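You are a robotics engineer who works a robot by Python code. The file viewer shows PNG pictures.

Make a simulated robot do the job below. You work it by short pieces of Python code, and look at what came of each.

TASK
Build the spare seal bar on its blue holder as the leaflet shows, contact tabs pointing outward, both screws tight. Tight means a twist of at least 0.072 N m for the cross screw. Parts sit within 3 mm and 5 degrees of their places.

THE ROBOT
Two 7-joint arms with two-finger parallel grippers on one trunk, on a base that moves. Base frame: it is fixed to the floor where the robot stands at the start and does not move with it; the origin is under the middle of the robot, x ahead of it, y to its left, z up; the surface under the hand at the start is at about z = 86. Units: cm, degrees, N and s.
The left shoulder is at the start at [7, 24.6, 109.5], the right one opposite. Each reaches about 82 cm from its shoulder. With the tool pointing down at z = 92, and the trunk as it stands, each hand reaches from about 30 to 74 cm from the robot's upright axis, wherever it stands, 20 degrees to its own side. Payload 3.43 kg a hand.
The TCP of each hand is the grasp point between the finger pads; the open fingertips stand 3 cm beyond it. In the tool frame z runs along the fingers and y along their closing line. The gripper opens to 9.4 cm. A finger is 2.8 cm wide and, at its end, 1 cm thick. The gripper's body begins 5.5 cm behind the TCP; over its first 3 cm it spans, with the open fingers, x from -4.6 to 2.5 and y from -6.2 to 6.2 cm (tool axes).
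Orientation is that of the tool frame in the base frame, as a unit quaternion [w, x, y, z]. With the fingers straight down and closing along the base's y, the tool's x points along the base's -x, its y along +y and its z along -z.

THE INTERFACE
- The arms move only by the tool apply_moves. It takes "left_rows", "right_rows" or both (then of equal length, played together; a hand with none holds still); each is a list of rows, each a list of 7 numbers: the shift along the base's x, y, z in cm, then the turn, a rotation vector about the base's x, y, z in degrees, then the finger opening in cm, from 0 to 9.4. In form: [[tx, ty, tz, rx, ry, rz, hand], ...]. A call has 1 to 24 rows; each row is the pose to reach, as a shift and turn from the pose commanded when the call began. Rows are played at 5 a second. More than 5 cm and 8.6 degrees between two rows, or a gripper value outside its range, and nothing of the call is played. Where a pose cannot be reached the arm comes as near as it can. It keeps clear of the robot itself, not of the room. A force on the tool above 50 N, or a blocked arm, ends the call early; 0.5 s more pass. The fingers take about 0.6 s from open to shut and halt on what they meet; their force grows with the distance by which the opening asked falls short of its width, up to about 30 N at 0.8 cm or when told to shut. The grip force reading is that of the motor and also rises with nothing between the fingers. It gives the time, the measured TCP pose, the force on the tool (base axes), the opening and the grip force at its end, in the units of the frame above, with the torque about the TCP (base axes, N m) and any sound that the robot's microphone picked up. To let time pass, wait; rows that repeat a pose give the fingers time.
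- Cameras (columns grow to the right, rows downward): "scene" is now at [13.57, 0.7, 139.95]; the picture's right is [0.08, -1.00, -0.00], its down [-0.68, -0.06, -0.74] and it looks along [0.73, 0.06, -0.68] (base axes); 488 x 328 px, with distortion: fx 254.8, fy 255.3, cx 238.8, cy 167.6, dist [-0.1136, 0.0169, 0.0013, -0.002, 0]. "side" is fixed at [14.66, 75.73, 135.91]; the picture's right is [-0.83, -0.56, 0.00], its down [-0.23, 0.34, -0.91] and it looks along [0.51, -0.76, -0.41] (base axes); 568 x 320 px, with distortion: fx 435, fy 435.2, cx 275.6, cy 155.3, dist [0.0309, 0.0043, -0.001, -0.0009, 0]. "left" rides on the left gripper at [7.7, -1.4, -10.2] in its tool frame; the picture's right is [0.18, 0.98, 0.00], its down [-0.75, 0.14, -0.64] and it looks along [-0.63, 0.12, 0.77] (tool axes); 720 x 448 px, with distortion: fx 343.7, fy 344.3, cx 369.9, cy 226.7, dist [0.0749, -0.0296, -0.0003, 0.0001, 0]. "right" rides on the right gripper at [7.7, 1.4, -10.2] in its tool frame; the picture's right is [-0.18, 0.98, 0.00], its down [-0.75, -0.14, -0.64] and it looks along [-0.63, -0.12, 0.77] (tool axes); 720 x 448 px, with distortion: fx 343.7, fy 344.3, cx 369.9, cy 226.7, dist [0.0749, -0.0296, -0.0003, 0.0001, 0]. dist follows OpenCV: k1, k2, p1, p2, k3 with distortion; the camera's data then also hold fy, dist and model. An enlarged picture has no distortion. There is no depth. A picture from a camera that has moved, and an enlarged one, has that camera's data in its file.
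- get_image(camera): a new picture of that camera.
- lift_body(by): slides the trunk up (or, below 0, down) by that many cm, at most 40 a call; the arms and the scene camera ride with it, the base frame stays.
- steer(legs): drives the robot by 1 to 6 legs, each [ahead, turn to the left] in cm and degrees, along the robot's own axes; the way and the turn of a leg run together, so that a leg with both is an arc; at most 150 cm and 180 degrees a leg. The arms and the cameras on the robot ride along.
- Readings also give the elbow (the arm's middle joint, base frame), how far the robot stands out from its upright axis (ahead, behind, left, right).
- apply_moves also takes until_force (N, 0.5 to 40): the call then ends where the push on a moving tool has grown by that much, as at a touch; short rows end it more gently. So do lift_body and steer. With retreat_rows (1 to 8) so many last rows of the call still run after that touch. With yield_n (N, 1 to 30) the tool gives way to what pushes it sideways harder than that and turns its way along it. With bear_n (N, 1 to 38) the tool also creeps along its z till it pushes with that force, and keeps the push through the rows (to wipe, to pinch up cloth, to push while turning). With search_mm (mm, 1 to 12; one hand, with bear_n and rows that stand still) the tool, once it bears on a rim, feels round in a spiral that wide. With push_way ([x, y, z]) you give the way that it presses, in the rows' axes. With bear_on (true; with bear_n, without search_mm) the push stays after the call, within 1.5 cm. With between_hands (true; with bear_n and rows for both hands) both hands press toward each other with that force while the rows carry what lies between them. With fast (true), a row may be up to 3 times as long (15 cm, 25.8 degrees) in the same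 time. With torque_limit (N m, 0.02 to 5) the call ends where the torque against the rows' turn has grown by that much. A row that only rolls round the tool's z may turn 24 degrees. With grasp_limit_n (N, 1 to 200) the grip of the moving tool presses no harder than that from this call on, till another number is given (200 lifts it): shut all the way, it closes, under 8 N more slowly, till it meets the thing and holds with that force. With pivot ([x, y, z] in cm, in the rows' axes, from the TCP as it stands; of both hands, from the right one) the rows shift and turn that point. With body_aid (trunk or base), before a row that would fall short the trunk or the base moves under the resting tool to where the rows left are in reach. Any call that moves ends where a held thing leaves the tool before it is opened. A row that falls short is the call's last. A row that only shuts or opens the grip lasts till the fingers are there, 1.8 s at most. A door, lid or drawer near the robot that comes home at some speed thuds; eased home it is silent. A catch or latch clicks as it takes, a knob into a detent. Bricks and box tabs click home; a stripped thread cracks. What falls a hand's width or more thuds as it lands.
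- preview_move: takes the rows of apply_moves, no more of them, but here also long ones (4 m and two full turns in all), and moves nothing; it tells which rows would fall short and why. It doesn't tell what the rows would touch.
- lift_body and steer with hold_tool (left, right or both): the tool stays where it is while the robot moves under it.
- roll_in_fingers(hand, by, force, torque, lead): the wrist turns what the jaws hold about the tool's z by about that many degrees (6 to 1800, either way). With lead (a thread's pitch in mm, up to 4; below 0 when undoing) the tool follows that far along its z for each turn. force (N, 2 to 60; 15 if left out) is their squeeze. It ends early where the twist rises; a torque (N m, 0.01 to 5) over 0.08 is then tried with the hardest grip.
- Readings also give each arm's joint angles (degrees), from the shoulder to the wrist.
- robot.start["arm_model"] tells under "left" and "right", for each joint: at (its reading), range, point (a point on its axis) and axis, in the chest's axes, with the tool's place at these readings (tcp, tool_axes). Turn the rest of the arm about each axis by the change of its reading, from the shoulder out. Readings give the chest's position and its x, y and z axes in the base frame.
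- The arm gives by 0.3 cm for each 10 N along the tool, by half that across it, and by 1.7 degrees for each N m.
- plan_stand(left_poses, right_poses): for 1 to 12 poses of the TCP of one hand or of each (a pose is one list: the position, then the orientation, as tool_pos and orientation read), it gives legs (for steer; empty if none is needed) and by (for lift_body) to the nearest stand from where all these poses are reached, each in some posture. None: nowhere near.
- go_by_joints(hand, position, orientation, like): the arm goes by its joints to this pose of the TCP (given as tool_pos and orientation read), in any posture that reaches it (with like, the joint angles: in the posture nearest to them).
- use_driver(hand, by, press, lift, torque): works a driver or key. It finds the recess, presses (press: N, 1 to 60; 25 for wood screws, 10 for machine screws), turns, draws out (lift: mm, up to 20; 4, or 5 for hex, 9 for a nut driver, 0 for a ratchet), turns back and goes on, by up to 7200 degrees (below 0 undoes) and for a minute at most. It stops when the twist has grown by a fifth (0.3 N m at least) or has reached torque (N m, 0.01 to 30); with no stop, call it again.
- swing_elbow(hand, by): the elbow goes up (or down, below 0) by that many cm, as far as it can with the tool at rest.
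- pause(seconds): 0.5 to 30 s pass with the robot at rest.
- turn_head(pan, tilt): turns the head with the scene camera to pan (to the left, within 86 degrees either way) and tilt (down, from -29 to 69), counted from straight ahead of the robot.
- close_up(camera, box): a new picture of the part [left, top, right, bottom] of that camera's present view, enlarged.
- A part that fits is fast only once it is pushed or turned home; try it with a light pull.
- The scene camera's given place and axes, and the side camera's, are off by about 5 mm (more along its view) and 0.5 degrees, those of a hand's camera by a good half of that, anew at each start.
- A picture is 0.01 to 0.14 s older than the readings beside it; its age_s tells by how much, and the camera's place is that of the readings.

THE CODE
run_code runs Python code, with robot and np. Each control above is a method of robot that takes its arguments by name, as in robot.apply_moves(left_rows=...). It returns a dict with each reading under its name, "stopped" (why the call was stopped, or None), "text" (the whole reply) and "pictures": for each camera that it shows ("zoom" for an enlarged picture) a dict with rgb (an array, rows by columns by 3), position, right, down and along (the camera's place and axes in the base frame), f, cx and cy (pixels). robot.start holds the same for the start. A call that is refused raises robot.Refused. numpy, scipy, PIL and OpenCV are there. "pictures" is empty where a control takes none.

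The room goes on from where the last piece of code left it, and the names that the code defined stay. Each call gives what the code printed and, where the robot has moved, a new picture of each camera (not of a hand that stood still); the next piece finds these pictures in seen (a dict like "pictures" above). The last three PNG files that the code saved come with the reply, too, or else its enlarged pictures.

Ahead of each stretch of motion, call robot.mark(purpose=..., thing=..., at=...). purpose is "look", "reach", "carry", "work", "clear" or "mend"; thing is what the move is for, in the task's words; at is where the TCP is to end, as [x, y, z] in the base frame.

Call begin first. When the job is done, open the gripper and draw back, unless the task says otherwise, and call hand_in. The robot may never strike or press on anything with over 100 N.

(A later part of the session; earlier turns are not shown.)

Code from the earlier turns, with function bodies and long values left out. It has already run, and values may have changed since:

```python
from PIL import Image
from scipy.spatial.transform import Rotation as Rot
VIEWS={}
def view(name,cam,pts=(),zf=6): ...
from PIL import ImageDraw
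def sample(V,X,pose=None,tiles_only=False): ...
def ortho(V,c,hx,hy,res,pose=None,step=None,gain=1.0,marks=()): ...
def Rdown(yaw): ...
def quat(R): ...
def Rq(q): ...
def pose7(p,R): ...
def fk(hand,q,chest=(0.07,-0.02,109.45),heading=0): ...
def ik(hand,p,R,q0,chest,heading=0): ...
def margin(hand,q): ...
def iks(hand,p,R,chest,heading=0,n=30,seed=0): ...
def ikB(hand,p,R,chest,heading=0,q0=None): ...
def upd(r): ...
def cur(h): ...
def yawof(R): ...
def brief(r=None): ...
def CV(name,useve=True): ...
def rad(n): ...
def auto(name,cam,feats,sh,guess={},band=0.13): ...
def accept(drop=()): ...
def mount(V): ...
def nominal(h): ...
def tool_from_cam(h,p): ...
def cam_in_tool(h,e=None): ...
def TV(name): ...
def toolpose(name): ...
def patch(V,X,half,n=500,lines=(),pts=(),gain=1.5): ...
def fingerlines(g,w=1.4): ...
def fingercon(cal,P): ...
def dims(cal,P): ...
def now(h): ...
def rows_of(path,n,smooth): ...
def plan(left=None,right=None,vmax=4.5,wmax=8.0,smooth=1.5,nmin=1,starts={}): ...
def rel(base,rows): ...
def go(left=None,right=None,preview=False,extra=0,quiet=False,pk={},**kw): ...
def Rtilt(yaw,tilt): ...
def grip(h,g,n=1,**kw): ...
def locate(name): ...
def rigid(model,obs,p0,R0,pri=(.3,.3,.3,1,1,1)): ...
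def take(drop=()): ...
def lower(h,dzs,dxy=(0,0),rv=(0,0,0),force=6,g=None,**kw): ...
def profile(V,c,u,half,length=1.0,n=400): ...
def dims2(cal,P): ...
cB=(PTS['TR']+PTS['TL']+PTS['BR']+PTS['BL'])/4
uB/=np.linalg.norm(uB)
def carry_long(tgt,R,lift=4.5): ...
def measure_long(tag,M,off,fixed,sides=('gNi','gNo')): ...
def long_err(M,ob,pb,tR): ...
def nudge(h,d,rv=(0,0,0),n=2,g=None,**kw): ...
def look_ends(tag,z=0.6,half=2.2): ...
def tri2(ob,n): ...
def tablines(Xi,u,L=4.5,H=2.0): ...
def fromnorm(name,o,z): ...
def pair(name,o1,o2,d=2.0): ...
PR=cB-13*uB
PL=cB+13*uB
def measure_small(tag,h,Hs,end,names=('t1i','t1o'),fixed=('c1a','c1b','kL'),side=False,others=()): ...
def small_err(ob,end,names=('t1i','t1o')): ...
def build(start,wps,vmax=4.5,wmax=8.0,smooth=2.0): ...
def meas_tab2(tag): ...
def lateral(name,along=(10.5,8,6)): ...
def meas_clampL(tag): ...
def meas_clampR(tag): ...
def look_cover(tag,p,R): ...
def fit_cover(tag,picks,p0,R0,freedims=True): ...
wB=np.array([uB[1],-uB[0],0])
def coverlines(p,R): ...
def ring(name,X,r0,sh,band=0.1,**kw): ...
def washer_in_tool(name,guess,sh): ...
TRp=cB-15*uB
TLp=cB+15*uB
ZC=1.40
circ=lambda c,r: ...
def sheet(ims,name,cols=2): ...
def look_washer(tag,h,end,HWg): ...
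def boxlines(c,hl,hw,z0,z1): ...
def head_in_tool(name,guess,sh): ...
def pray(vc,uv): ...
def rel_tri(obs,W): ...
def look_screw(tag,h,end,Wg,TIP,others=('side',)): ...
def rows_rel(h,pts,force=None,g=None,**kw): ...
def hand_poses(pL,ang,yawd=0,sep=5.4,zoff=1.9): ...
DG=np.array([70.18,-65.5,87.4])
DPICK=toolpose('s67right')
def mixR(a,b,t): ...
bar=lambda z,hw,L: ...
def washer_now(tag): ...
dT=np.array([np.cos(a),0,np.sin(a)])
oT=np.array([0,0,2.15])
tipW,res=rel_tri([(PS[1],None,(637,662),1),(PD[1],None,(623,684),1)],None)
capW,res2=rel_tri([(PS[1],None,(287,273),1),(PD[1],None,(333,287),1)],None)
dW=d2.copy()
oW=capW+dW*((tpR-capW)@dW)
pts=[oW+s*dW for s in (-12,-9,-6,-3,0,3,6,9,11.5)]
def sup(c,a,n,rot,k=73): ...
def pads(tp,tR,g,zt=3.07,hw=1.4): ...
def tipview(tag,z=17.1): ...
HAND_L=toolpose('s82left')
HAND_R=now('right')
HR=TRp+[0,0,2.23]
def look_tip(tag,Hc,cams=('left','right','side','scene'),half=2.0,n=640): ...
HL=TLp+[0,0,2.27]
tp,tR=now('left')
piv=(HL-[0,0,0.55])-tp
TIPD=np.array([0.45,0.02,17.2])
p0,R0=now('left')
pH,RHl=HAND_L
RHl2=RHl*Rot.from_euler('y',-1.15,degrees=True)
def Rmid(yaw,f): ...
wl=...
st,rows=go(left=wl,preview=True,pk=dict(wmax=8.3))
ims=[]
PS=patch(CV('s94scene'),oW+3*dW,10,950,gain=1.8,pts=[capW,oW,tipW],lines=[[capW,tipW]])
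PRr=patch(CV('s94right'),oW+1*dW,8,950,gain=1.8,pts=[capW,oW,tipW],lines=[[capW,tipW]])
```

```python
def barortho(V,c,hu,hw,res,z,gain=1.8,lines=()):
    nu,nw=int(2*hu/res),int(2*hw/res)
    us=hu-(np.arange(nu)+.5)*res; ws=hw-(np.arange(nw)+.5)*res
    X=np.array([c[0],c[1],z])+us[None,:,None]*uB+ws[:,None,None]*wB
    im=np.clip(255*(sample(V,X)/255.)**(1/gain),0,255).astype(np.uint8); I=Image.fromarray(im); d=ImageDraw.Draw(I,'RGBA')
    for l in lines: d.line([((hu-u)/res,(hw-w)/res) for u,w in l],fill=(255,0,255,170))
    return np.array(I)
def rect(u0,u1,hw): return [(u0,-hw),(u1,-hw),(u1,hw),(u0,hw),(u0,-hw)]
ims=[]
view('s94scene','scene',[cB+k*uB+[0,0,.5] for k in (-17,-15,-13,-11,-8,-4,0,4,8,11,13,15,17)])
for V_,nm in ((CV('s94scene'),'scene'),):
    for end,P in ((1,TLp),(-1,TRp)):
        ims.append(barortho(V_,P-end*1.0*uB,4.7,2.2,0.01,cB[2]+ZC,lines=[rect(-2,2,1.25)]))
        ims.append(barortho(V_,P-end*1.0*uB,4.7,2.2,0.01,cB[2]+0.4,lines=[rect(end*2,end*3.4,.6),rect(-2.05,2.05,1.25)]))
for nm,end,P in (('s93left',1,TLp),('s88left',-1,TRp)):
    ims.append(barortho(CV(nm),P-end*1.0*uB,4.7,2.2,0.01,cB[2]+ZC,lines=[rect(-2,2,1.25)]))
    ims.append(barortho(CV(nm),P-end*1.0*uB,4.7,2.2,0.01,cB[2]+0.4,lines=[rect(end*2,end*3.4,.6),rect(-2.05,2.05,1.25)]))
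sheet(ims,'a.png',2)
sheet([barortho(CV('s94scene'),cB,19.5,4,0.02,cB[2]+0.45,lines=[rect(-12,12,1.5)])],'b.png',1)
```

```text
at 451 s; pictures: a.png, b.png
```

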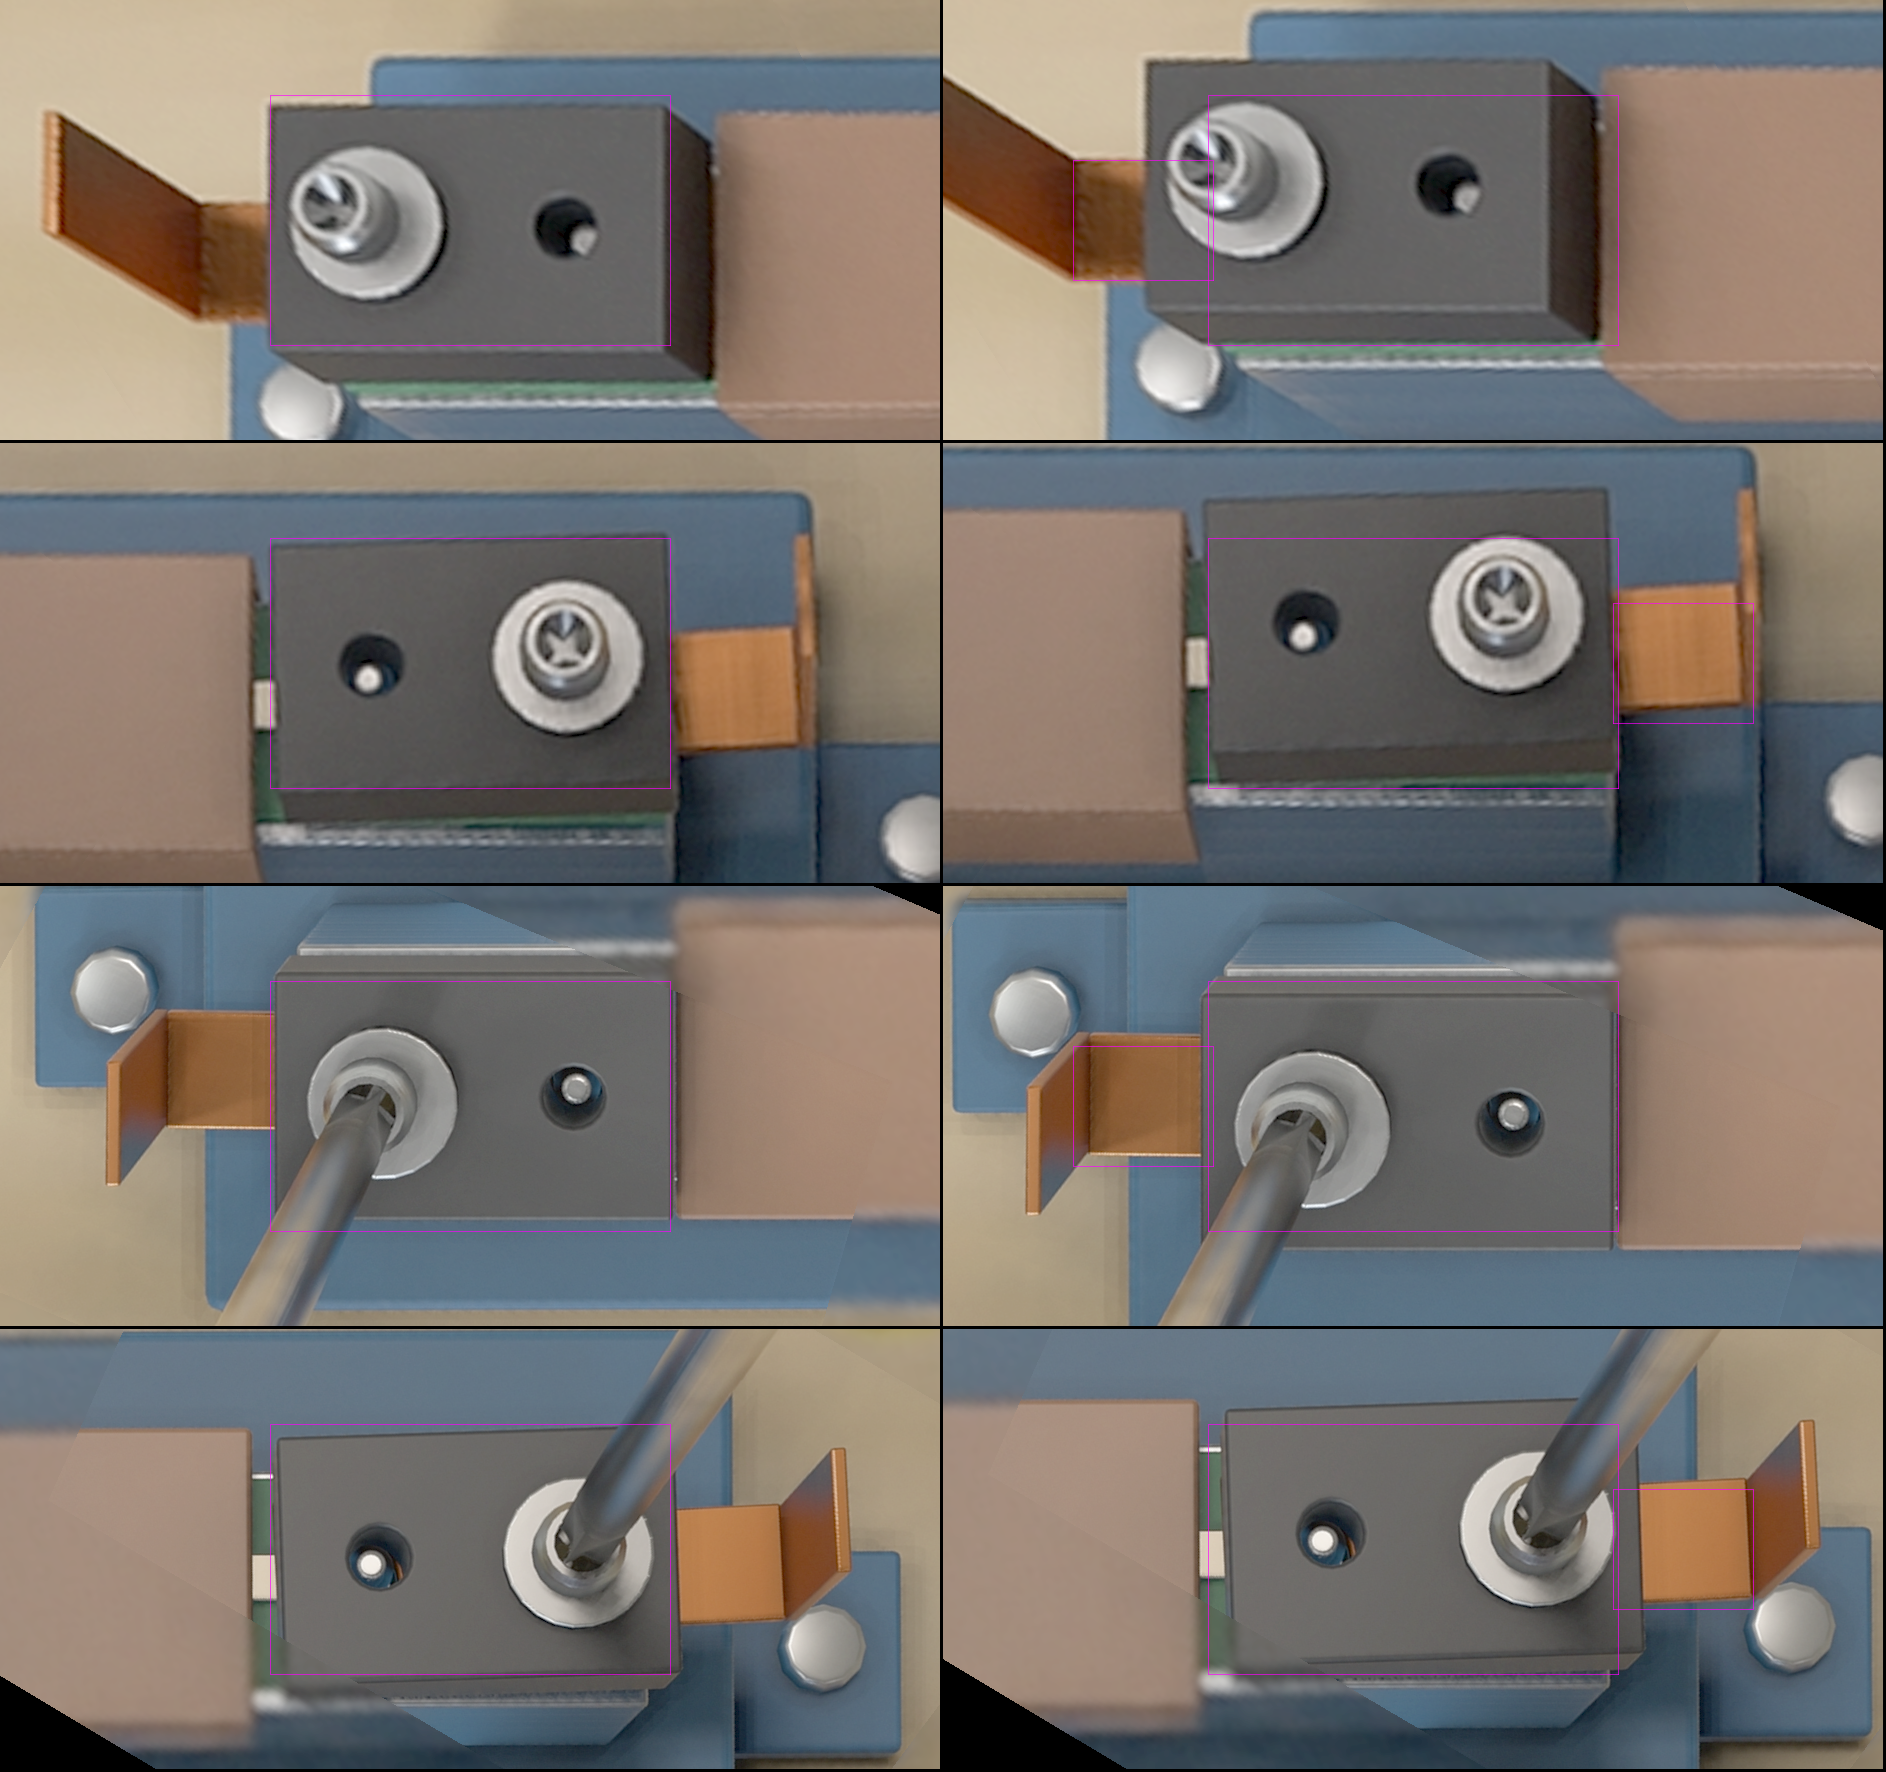

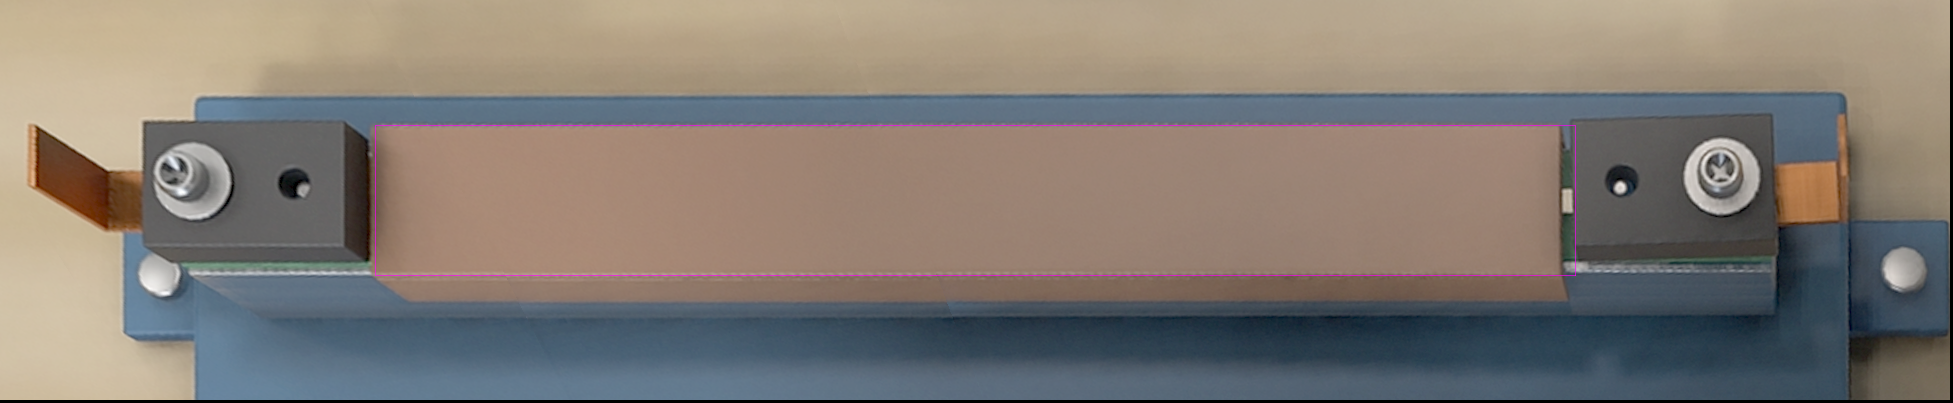

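```python
pHr,RHr=HAND_R
tg=pHr+np.array([0.05,0.08,-0.08])
robot.mark(purpose='reach',thing='screwdriver',at=[float(x) for x in tg])
r=go(right=[(tg+RHr.apply([0,0,-3.5]),RHr,4.6,2.2),(tg+RHr.apply([0,0,-0.7]),RHr,4.4,1.5),(tg,RHr,4.2,0.6)])
view('s95right','right',pts); view('s95scene','scene',pts)
T=TV('s95right'); T0=TV('s79right')
l=[[oT+1.4*dT,oT+8*dT]]
sheet([patch(T,oT+1*dT,4,640,gain=2,lines=l,pts=[oT+1.4*dT])[0],patch(T0,oT+1*dT,4,640,gain=2,lines=l,pts=[oT+1.4*dT])[0],patch(CV('s95scene'),oW,6,640,gain=1.8)[0]],'a.png',3)
```

```text
t 453.5 stopped None
  left [62.14, -12.08, 108.29] yaw -90.19 z [-0.064 -0.729 -0.682] gap 3.14 grip 29.5 F [0.3, -0.6, -0.9] T [0.04, 0.02, 0.01] q [128.4, 22.0, 70.3, 105.4, -18.9, -42.5, -18.5]
  right [61.82, -17.53, 105.84] yaw 84.73 z [ 0.057  0.648 -0.76 ] gap 4.21 grip 0.1 F [-0.1, 0.4, -0.3] T [0.0, 0.01, -0.01] q [145.6, 76.4, 50.9, 126.8, -24.0, -75.6, -21.4]
   ["right joints allow a turn about the tool's z of: [200.0, -150.0]"]
   right 8 rows; at [ 61.783 -17.472 105.822] yaw 84.73 miss [-0.064 -0.023 -0.099] [-0.121  0.068  0.052]
at 454 s; pictures: scene, right, side, a.png
```

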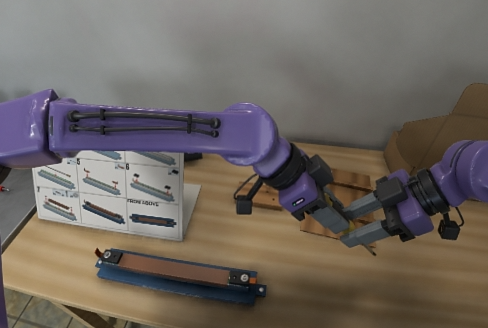

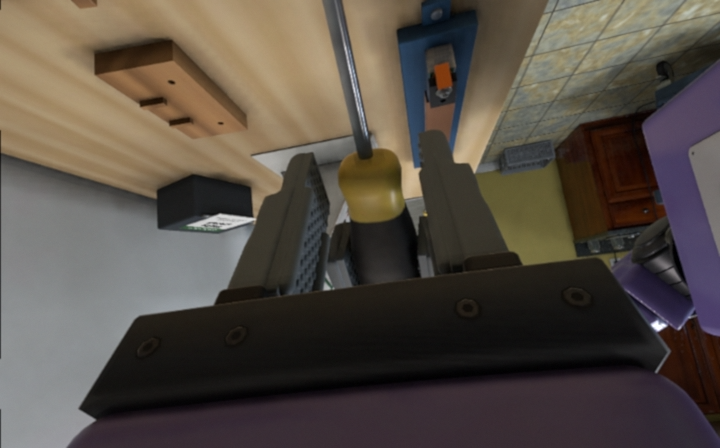

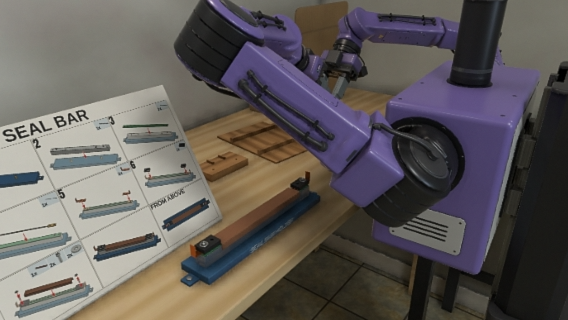

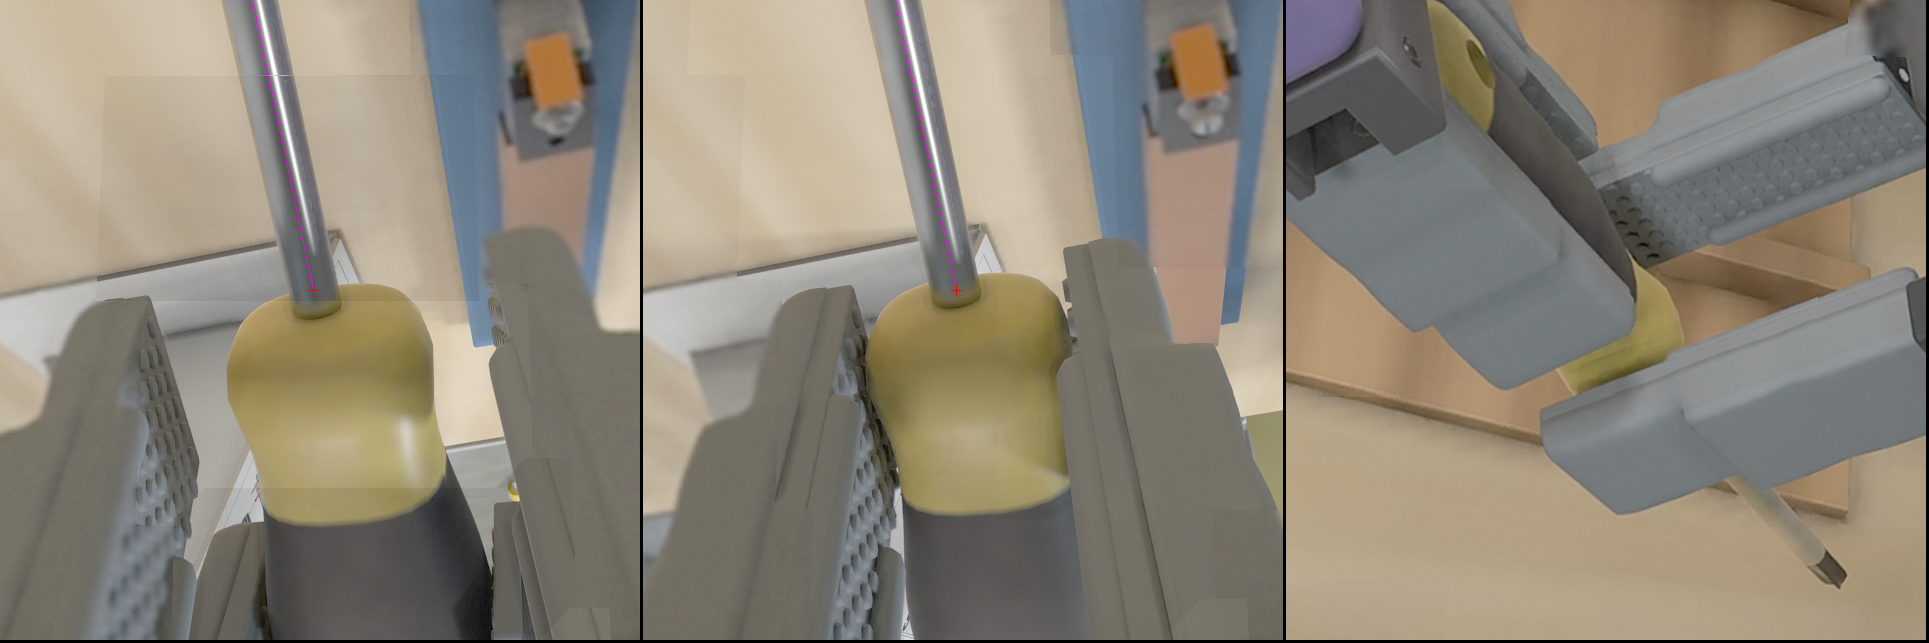

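```python
r=grip('right',0,grasp_limit_n=200)
assert 2.4<r['right_finger_gap']<2.9 and r['right_finger_force']>20
pl0,Rl0=now('left'); pr0,Rr0=now('right')
robot.mark(purpose='clear',thing='screwdriver',at=[float(x) for x in pl0+Rl0.apply([0,0,-13])])
r=grip('left',5.0)
pP,RP=DPICK
robot.mark(purpose='carry',thing='screwdriver',at=[float(x) for x in pP])
wl=[(pl0+Rl0.apply([0,0,-7]),Rl0,5.0,2.0),(pl0+Rl0.apply([0,0,-13]),Rl0,5.0,2.0),(pl0+Rl0.apply([0,0,-13]),Rl0,5.0,2.0,13)]
wr=[(pr0,Rr0,0,None,1.5),(pr0+[0,-4,0],Rr0,0,2.0),(np.array([68.5,-56,100]),mixR(Rr0,RP,.85),0,4.0),(pP+[0,0.3,5],RP,0,3.0),(pP+[0,0,1.0],RP,0,1.2)]
st,rows=go(left=wl,right=wr,preview=True)
for b_ in rows['right']: print(b_[0].round(1),(b_[0]+b_[1].apply([11.7,0,3.0])).round(1))
```

```text
t 454.4 stopped None
  left [62.16, -12.09, 108.28] yaw -89.94 z [-0.059 -0.728 -0.683] gap 3.14 grip 29.8 F [0.1, 0.3, -1.1] T [0.05, -0.01, 0.03] q [128.5, 21.9, 70.3, 105.4, -18.9, -42.5, -18.5]
  right [61.82, -17.54, 105.83] yaw 84.80 z [ 0.056  0.648 -0.759] gap 2.64 grip 30.1 F [-0.2, 0.8, 0.7] T [0.01, -0.02, 0.05] q [145.6, 76.4, 50.9, 126.8, -23.9, -75.6, -21.5]
   ["right joints allow a turn about the tool's z of: [200.0, -150.0]"]
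t 455.0 stopped None
  left [62.15, -12.18, 108.37] yaw -89.94 z [-0.059 -0.728 -0.683] gap 4.93 grip 0.1 F [0.3, 0.5, -0.2] T [-0.01, 0.0, -0.01] q [128.6, 21.9, 70.3, 105.5, -18.8, -42.5, -18.4]
  right [61.84, -17.55, 105.79] yaw 84.86 z [ 0.054  0.648 -0.76 ] gap 2.64 grip 30.4 F [-0.4, 0.3, 0.6] T [0.02, 0.0, -0.02] q [145.5, 76.4, 50.8, 126.8, -24.0, -75.6, -21.5]
   ["left joints allow a turn about the tool's z of: [190.0, -250.0]"]
22 rows: every row is in reach
[ 61.8 -17.5 105.8] [ 61.1 -24.4  95.9]
[ 61.8 -17.6 105.8] [ 61.1 -24.5  95.9]
[ 61.8 -18.8 105.8] [ 61.1 -25.7  95.9]
[ 61.8 -20.7 105.8] [ 61.1 -27.6  95.9]
[ 62.2 -23.5 105.5] [ 61.5 -30.8  95.8]
[ 62.9 -27.2 104.9] [ 62.1 -35.   95.7]
[ 63.6 -30.8 104.2] [ 62.8 -39.2  95.6]
[ 64.3 -34.5 103.6] [ 63.5 -43.4  95.5]
[ 65.  -38.2 103. ] [ 64.1 -47.6  95.5]
[ 65.7 -41.8 102.4] [ 64.8 -51.7  95.5]
[ 66.5 -45.5 101.8] [ 65.5 -55.8  95.5]
[ 67.2 -49.2 101.2] [ 66.1 -59.8  95.6]
[ 67.9 -52.8 100.5] [ 66.8 -63.8  95.7]
[ 68.5 -56.1  99.7] [ 67.4 -67.4  95.4]
[ 69.  -58.7  98.4] [ 67.9 -70.1  94.5]
[ 69.5 -61.2  97. ] [ 68.4 -72.6  93.4]
[ 69.9 -63.6  95.5] [ 68.8 -75.1  92.3]
[ 70.2 -65.1  94.2] [ 69.1 -76.7  91.2]
[ 70.2 -65.4  93.1] [ 69.1 -77.1  90. ]
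[ 70.2 -65.5  91.9] [ 69.1 -77.1  88.9]
[ 70.2 -65.6  90.9] [ 69.1 -77.2  87.9]
[ 70.2 -65.6  90.5] [ 69.1 -77.2  87.5]
at 455 s; pictures: scene, right, left, side
```

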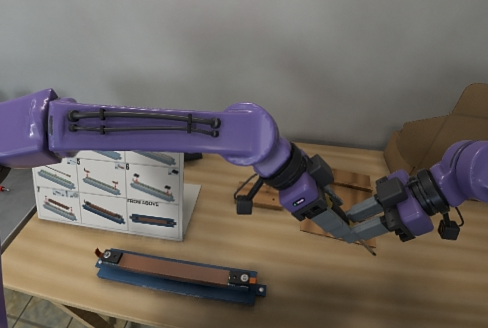

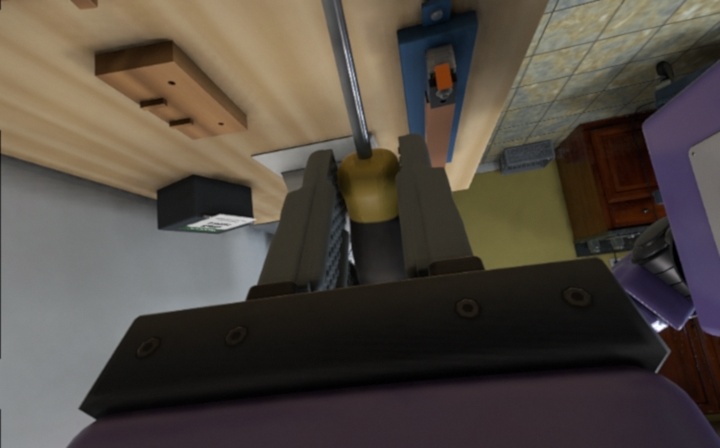

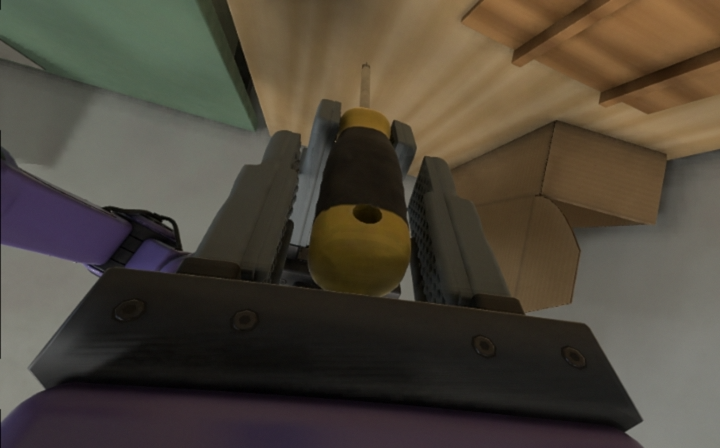

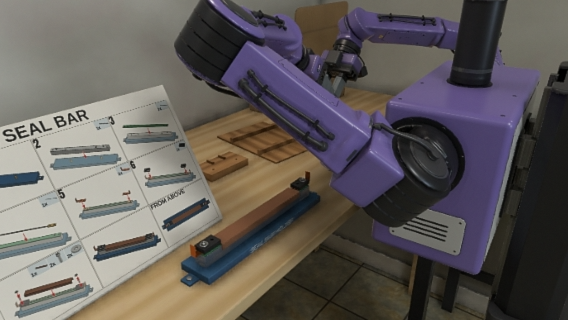

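```python
r=go(left=wl,right=wr)
assert not r['stopped']
pn,Rn_=now('right'); e=pP-pn
r=lower('right',[0.5,0.8,1.0,1.15,1.3,1.42],dxy=(float(e[0]),float(e[1])),force=3)
view('s96right','right',[DG+[0.09*k,k,0] for k in (-7,-4,-1,2,5)])
sheet([ortho(CV('s96right'),np.array([70.2,-66.5,87.4]),4,6,0.015,step=1,gain=1.8),ortho(CV('s67right'),np.array([70.2,-66.5,87.4]),4,6,0.015,step=1,gain=1.8)],'a.png',2)
```

```text
t 459.9 stopped None
  left [62.86, -2.36, 117.11] yaw -89.94 z [-0.059 -0.728 -0.683] gap 4.93 grip 0.1 F [0.4, -0.8, 0.4] T [0.0, -0.01, 0.02] q [135.8, 37.8, 72.7, 105.9, -7.5, -63.2, -16.1]
  right [70.22, -65.63, 90.62] yaw 84.73 z [ 0.     0.006 -1.   ] gap 2.64 grip 29.7 F [-0.3, -0.1, 0.2] T [0.01, -0.03, 0.0] q [121.4, 71.1, 42.9, 55.7, -41.8, -98.2, -75.5]
   ["left joints allow a turn about the tool's z of: [210.0, -230.0]", "right joints allow a turn about the tool's z of: [280.0, -100.0]"]
   left 22 rows; at [ 62.896  -2.422 116.932] yaw -89.92 miss [ 0.046  0.053 -0.174] [ 0.096 -0.138  0.083]
   right 22 rows; at [ 70.221 -65.7    90.692] yaw 84.63 miss [ 0.002 -0.091  0.176] [ 0.207 -0.22   0.052]
t 461.9 stopped stopped in row 6 (right hand): the force on the tool changed by as much as was asked; the commanded pose now lies on the row's line, as far along as the tool got
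  left [62.84, -2.33, 117.11] yaw -89.94 z [-0.059 -0.728 -0.683] gap 4.93 grip 0.1 F [0.1, -0.5, 0.8] T [0.01, -0.05, 0.0] q [135.8, 37.8, 72.7, 105.9, -7.5, -63.2, -16.1]
  right [70.2, -65.52, 89.51] yaw 84.73 z [ 0.     0.006 -1.   ] gap 2.64 grip 29.8 F [-1.0, -0.1, 0.3] T [0.0, 0.02, 0.0] q [119.9, 71.0, 42.4, 56.0, -42.1, -95.8, -76.5]
   ["right joints allow a turn about the tool's z of: [280.0, -100.0]", "stopped in row 6 (right hand): the force on the tool changed by as much as was asked; the commanded pose now lies on the row's line, as far along as the tool got"]
   cam-based [ 70.364 -65.558  89.537] yaw 84.73 [-0.     0.006 -1.   ]
at 462 s; pictures: scene, right, left, side, a.png
```

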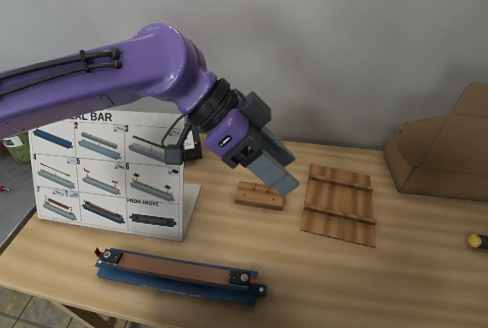

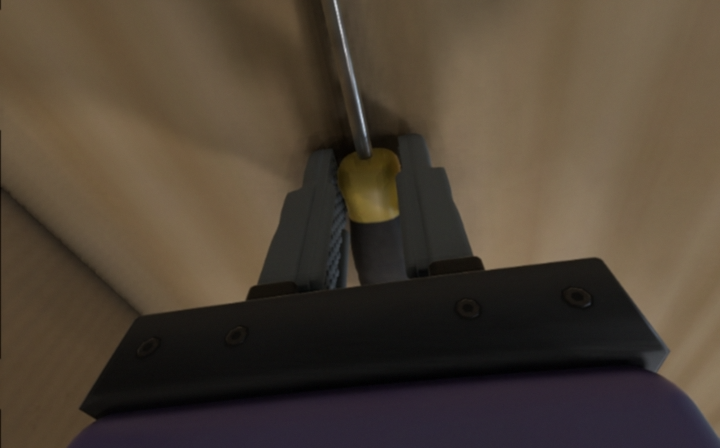

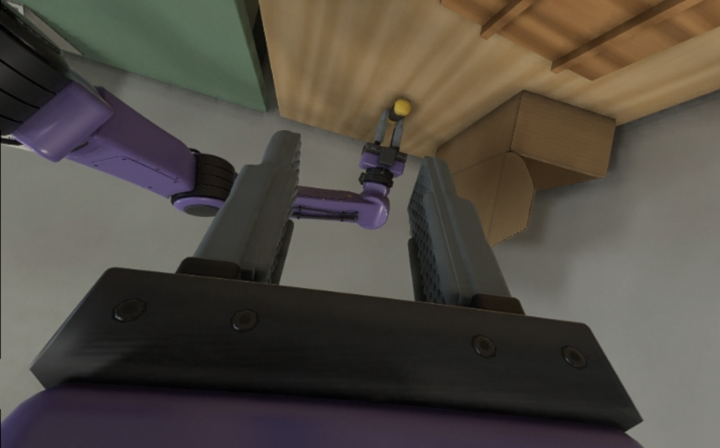

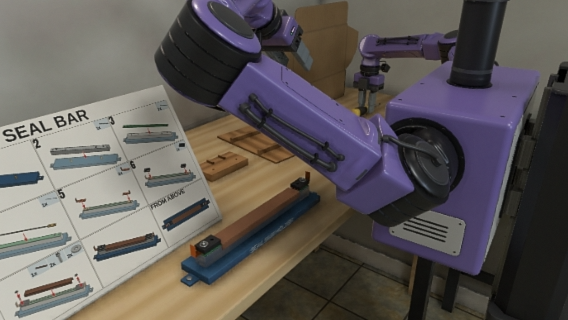

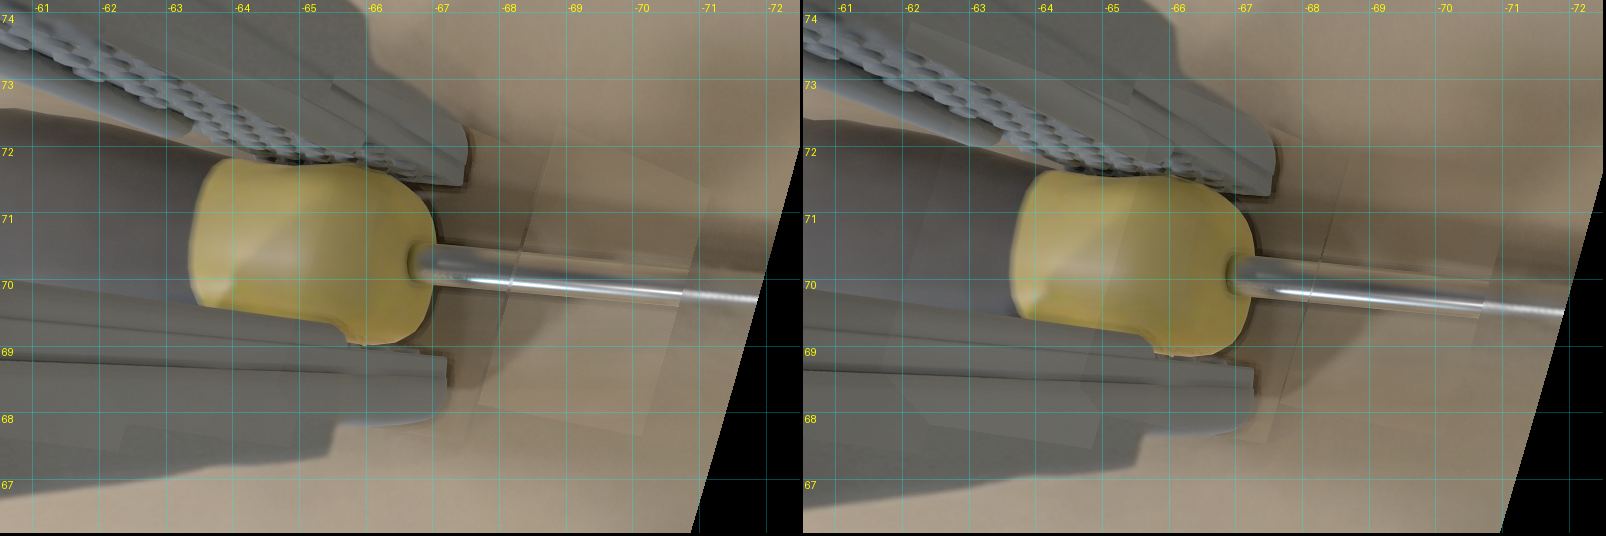

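```python
p0,R0=now('right')
robot.mark(purpose='clear',thing='screwdriver',at=[float(p0[0]-2),float(p0[1]+4),102.0])
r=grip('right',4.8)
r=go(right=[(p0+[0,0,4],R0,5.2,1.6),(p0+[-2,4,12.5],R0,6.0,2.8)])
view('s97right','right',[DG+[0.09*k,k,0] for k in (-7,-4,-1,2,5,8)])
P=[cB+k*uB+[0,0,.5] for k in (-17,-15,-13,-11,-8,-4,0,4,8,11,13,15,17)]
view('s97scene','scene',P); view('s97side','side',P)
sheet([barortho(CV('s97scene'),cB,19.5,4.5,0.02,cB[2]+0.5),patch(CV('s97side'),cB+[0,3,-1],15,1300,gain=1.6)[0][200:1050],ortho(CV('s97right'),np.array([70.2,-65.5,87.45]),4,12,0.025,step=2,gain=1.8)],'a.png',1)
sheet([robot.start['pictures']['side']['rgb'],VIEWS['s97side']['full']['rgb'],VIEWS['s79scene']['full']['rgb'],VIEWS['s97scene']['full']['rgb']],'b.png',2)
```

```text
t 462.5 stopped None
  left [62.86, -2.35, 117.12] yaw -89.94 z [-0.059 -0.728 -0.683] gap 4.93 grip 0.1 F [0.3, -0.4, 0.1] T [-0.02, -0.03, 0.02] q [135.8, 37.8, 72.7, 105.9, -7.5, -63.2, -16.1]
  right [70.21, -65.53, 89.47] yaw 84.73 z [ 0.     0.006 -1.   ] gap 4.79 grip 0.0 F [1.5, -0.3, 0.1] T [0.01, -0.03, 0.03] q [119.9, 71.0, 42.4, 55.9, -42.0, -95.8, -76.5]
   ["right joints allow a turn about the tool's z of: [280.0, -100.0]"]
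t 465.0 stopped None
  left [62.85, -2.34, 117.12] yaw -89.94 z [-0.059 -0.728 -0.683] gap 4.93 grip 0.0 F [0.0, 0.0, 0.5] T [-0.03, 0.0, -0.01] q [135.8, 37.8, 72.7, 105.9, -7.5, -63.2, -16.1]
  right [68.11, -61.29, 101.71] yaw 84.73 z [-0.004  0.002 -1.   ] gap 6.04 grip 0.0 F [0.3, 0.0, -1.0] T [-0.02, -0.01, 0.01] q [144.8, 76.2, 40.8, 69.9, -38.9, -121.9, -53.6]
   ["right joints allow a turn about the tool's z of: [280.0, -120.0]"]
   right 8 rows; at [ 68.114 -61.335 101.651] yaw 84.61 miss [-0.25   0.223 -0.387] [-0.299  0.199 -0.115]
at 465 s; pictures: scene, right, side, a.png, b.png
```

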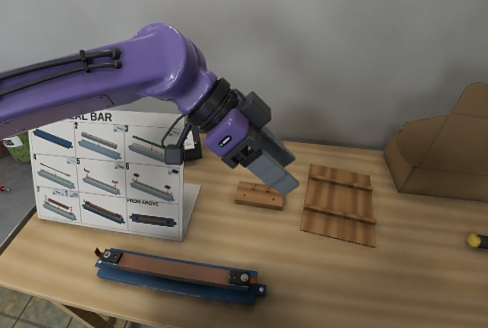

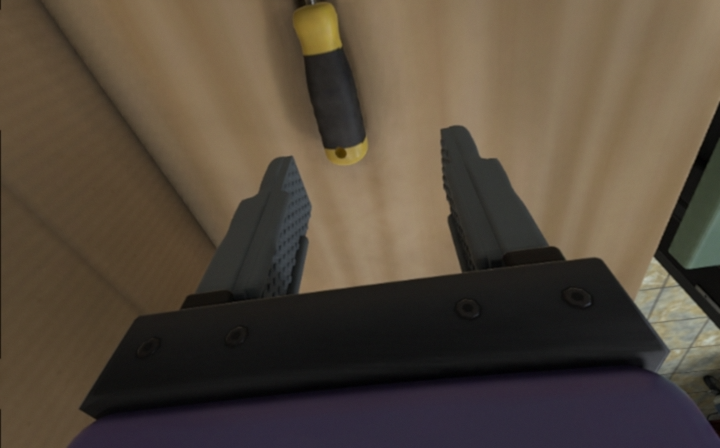

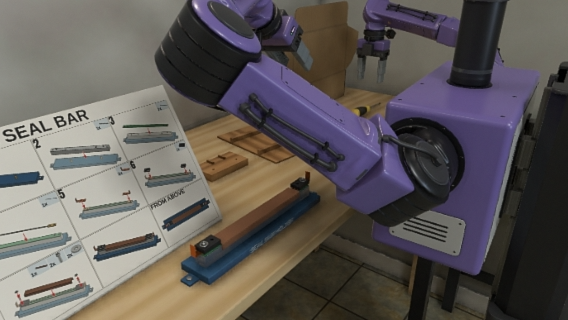

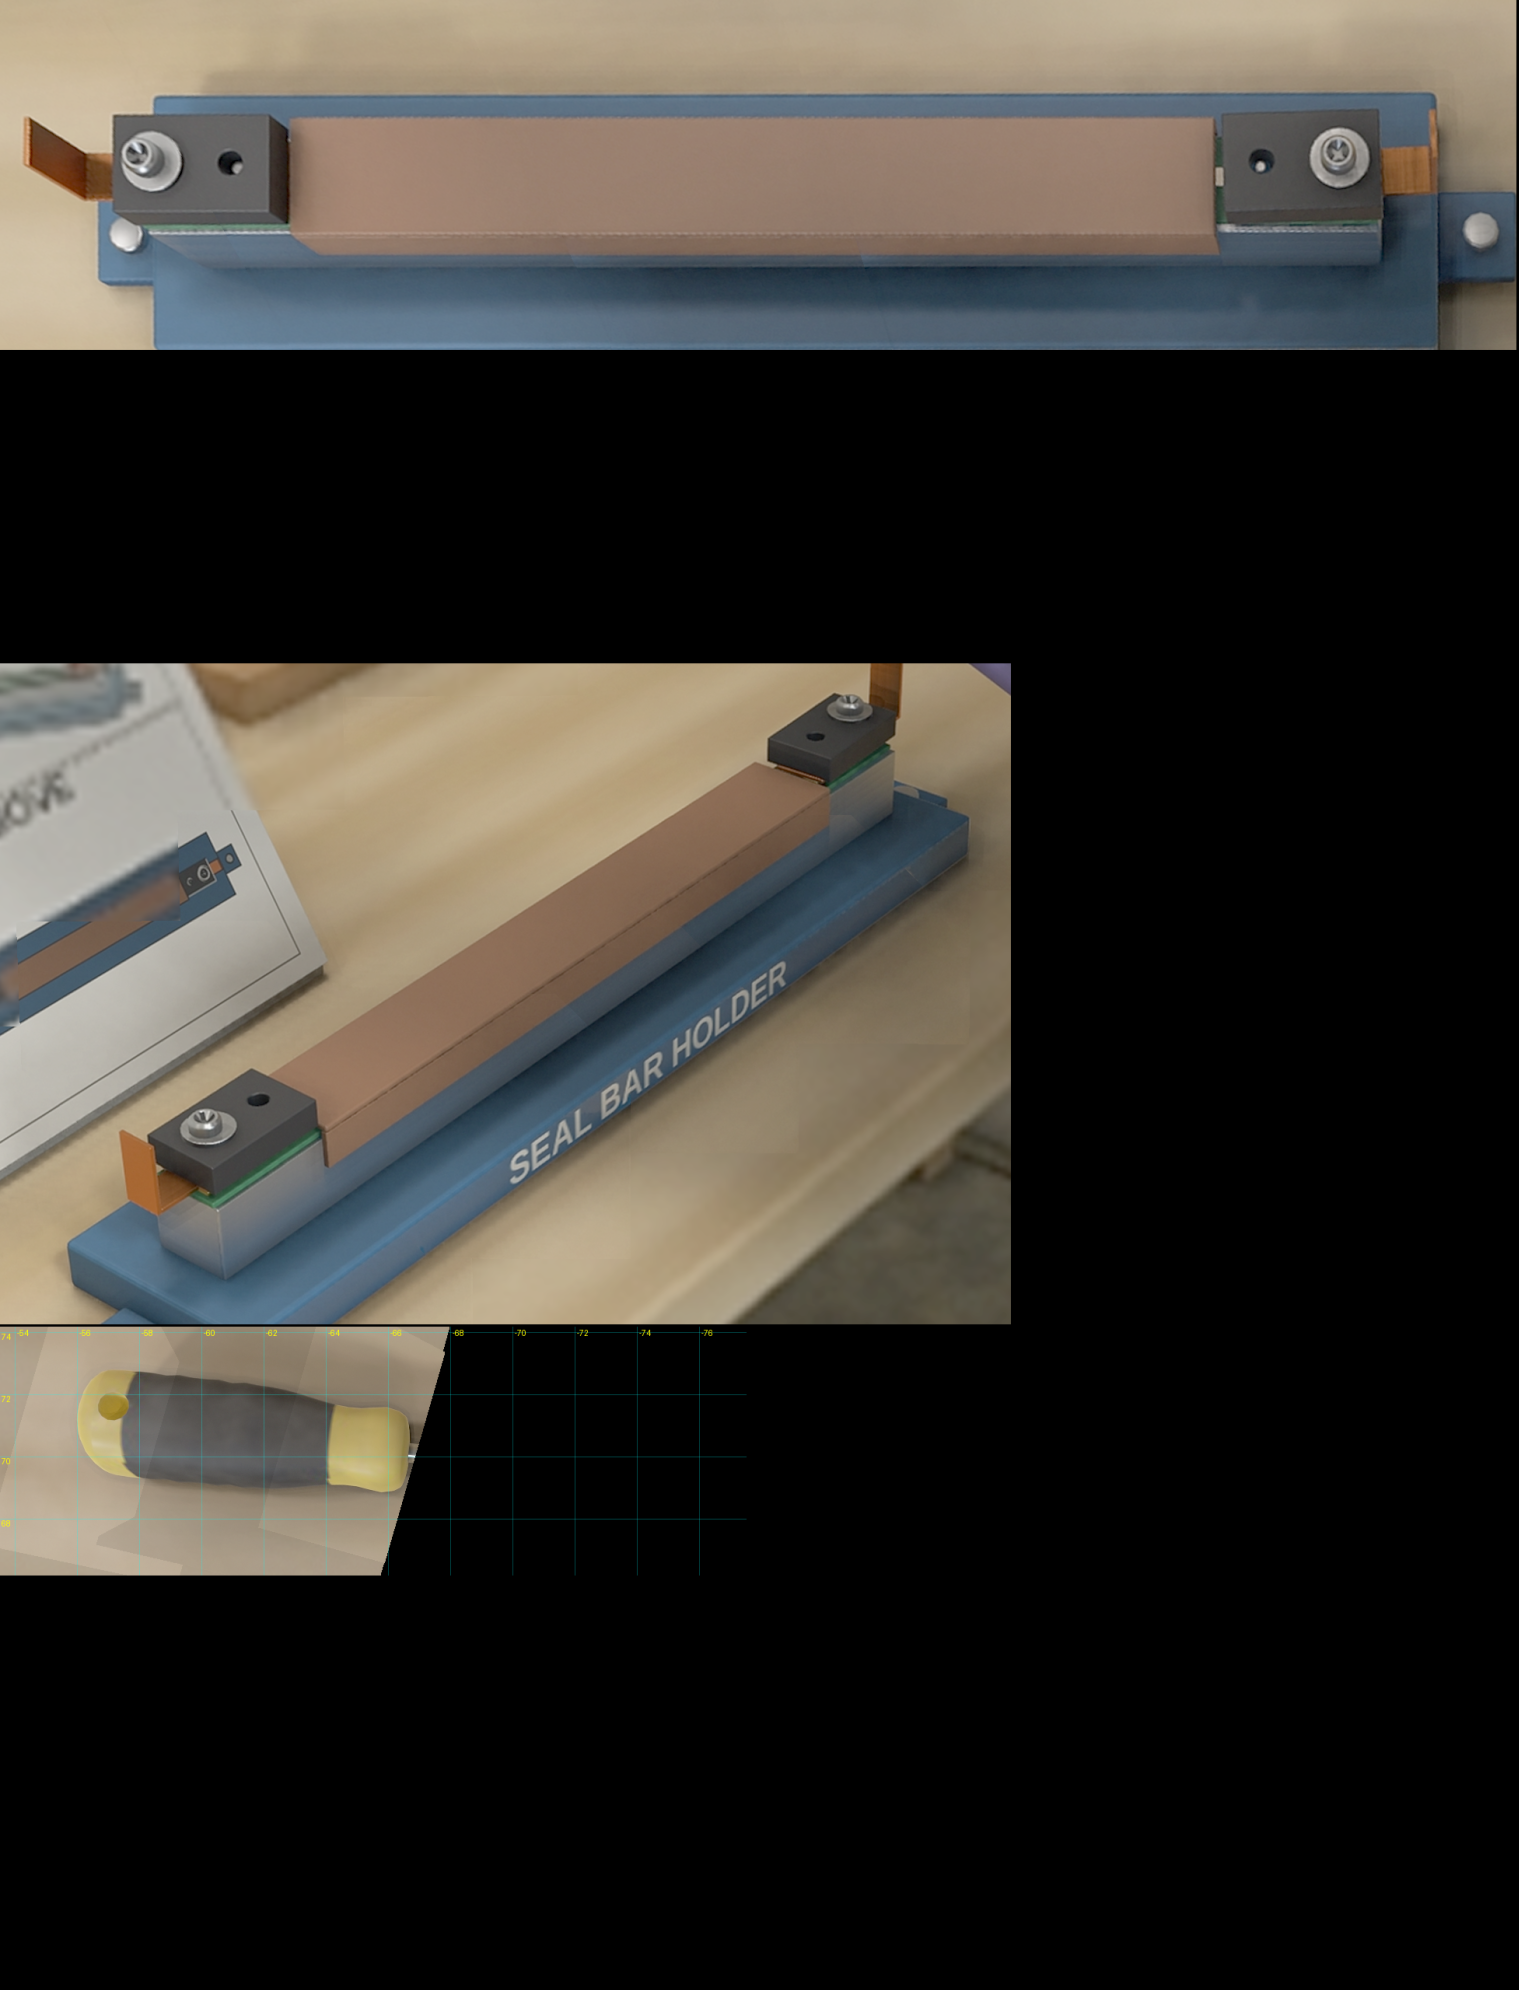

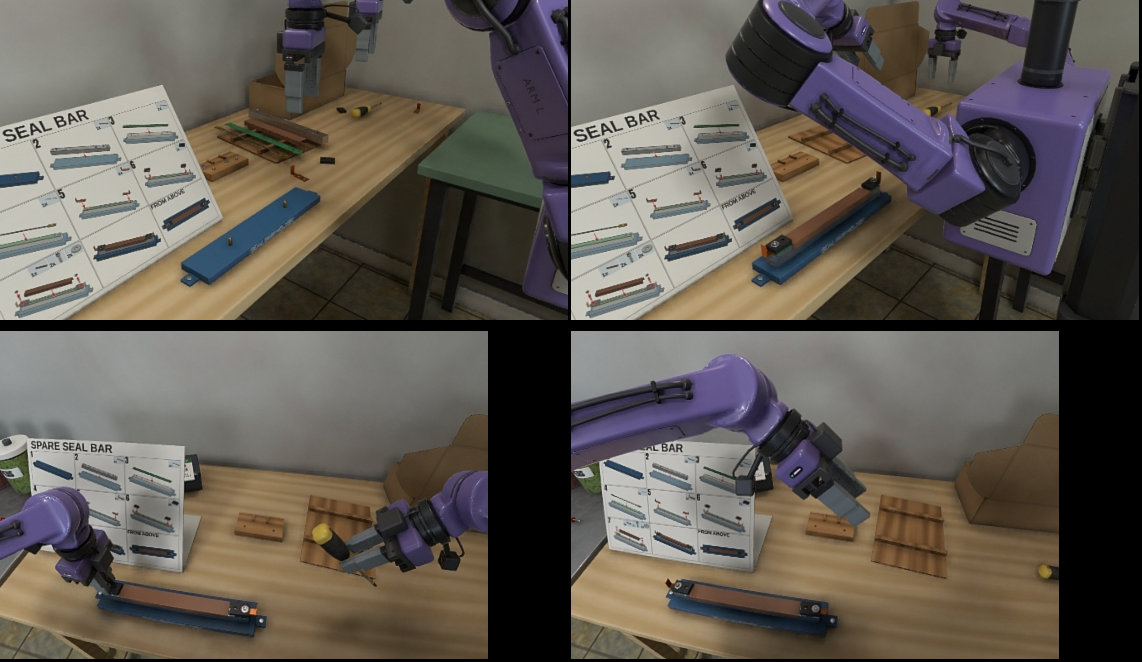

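Request:
hand_in()

```text
Handed in.
```

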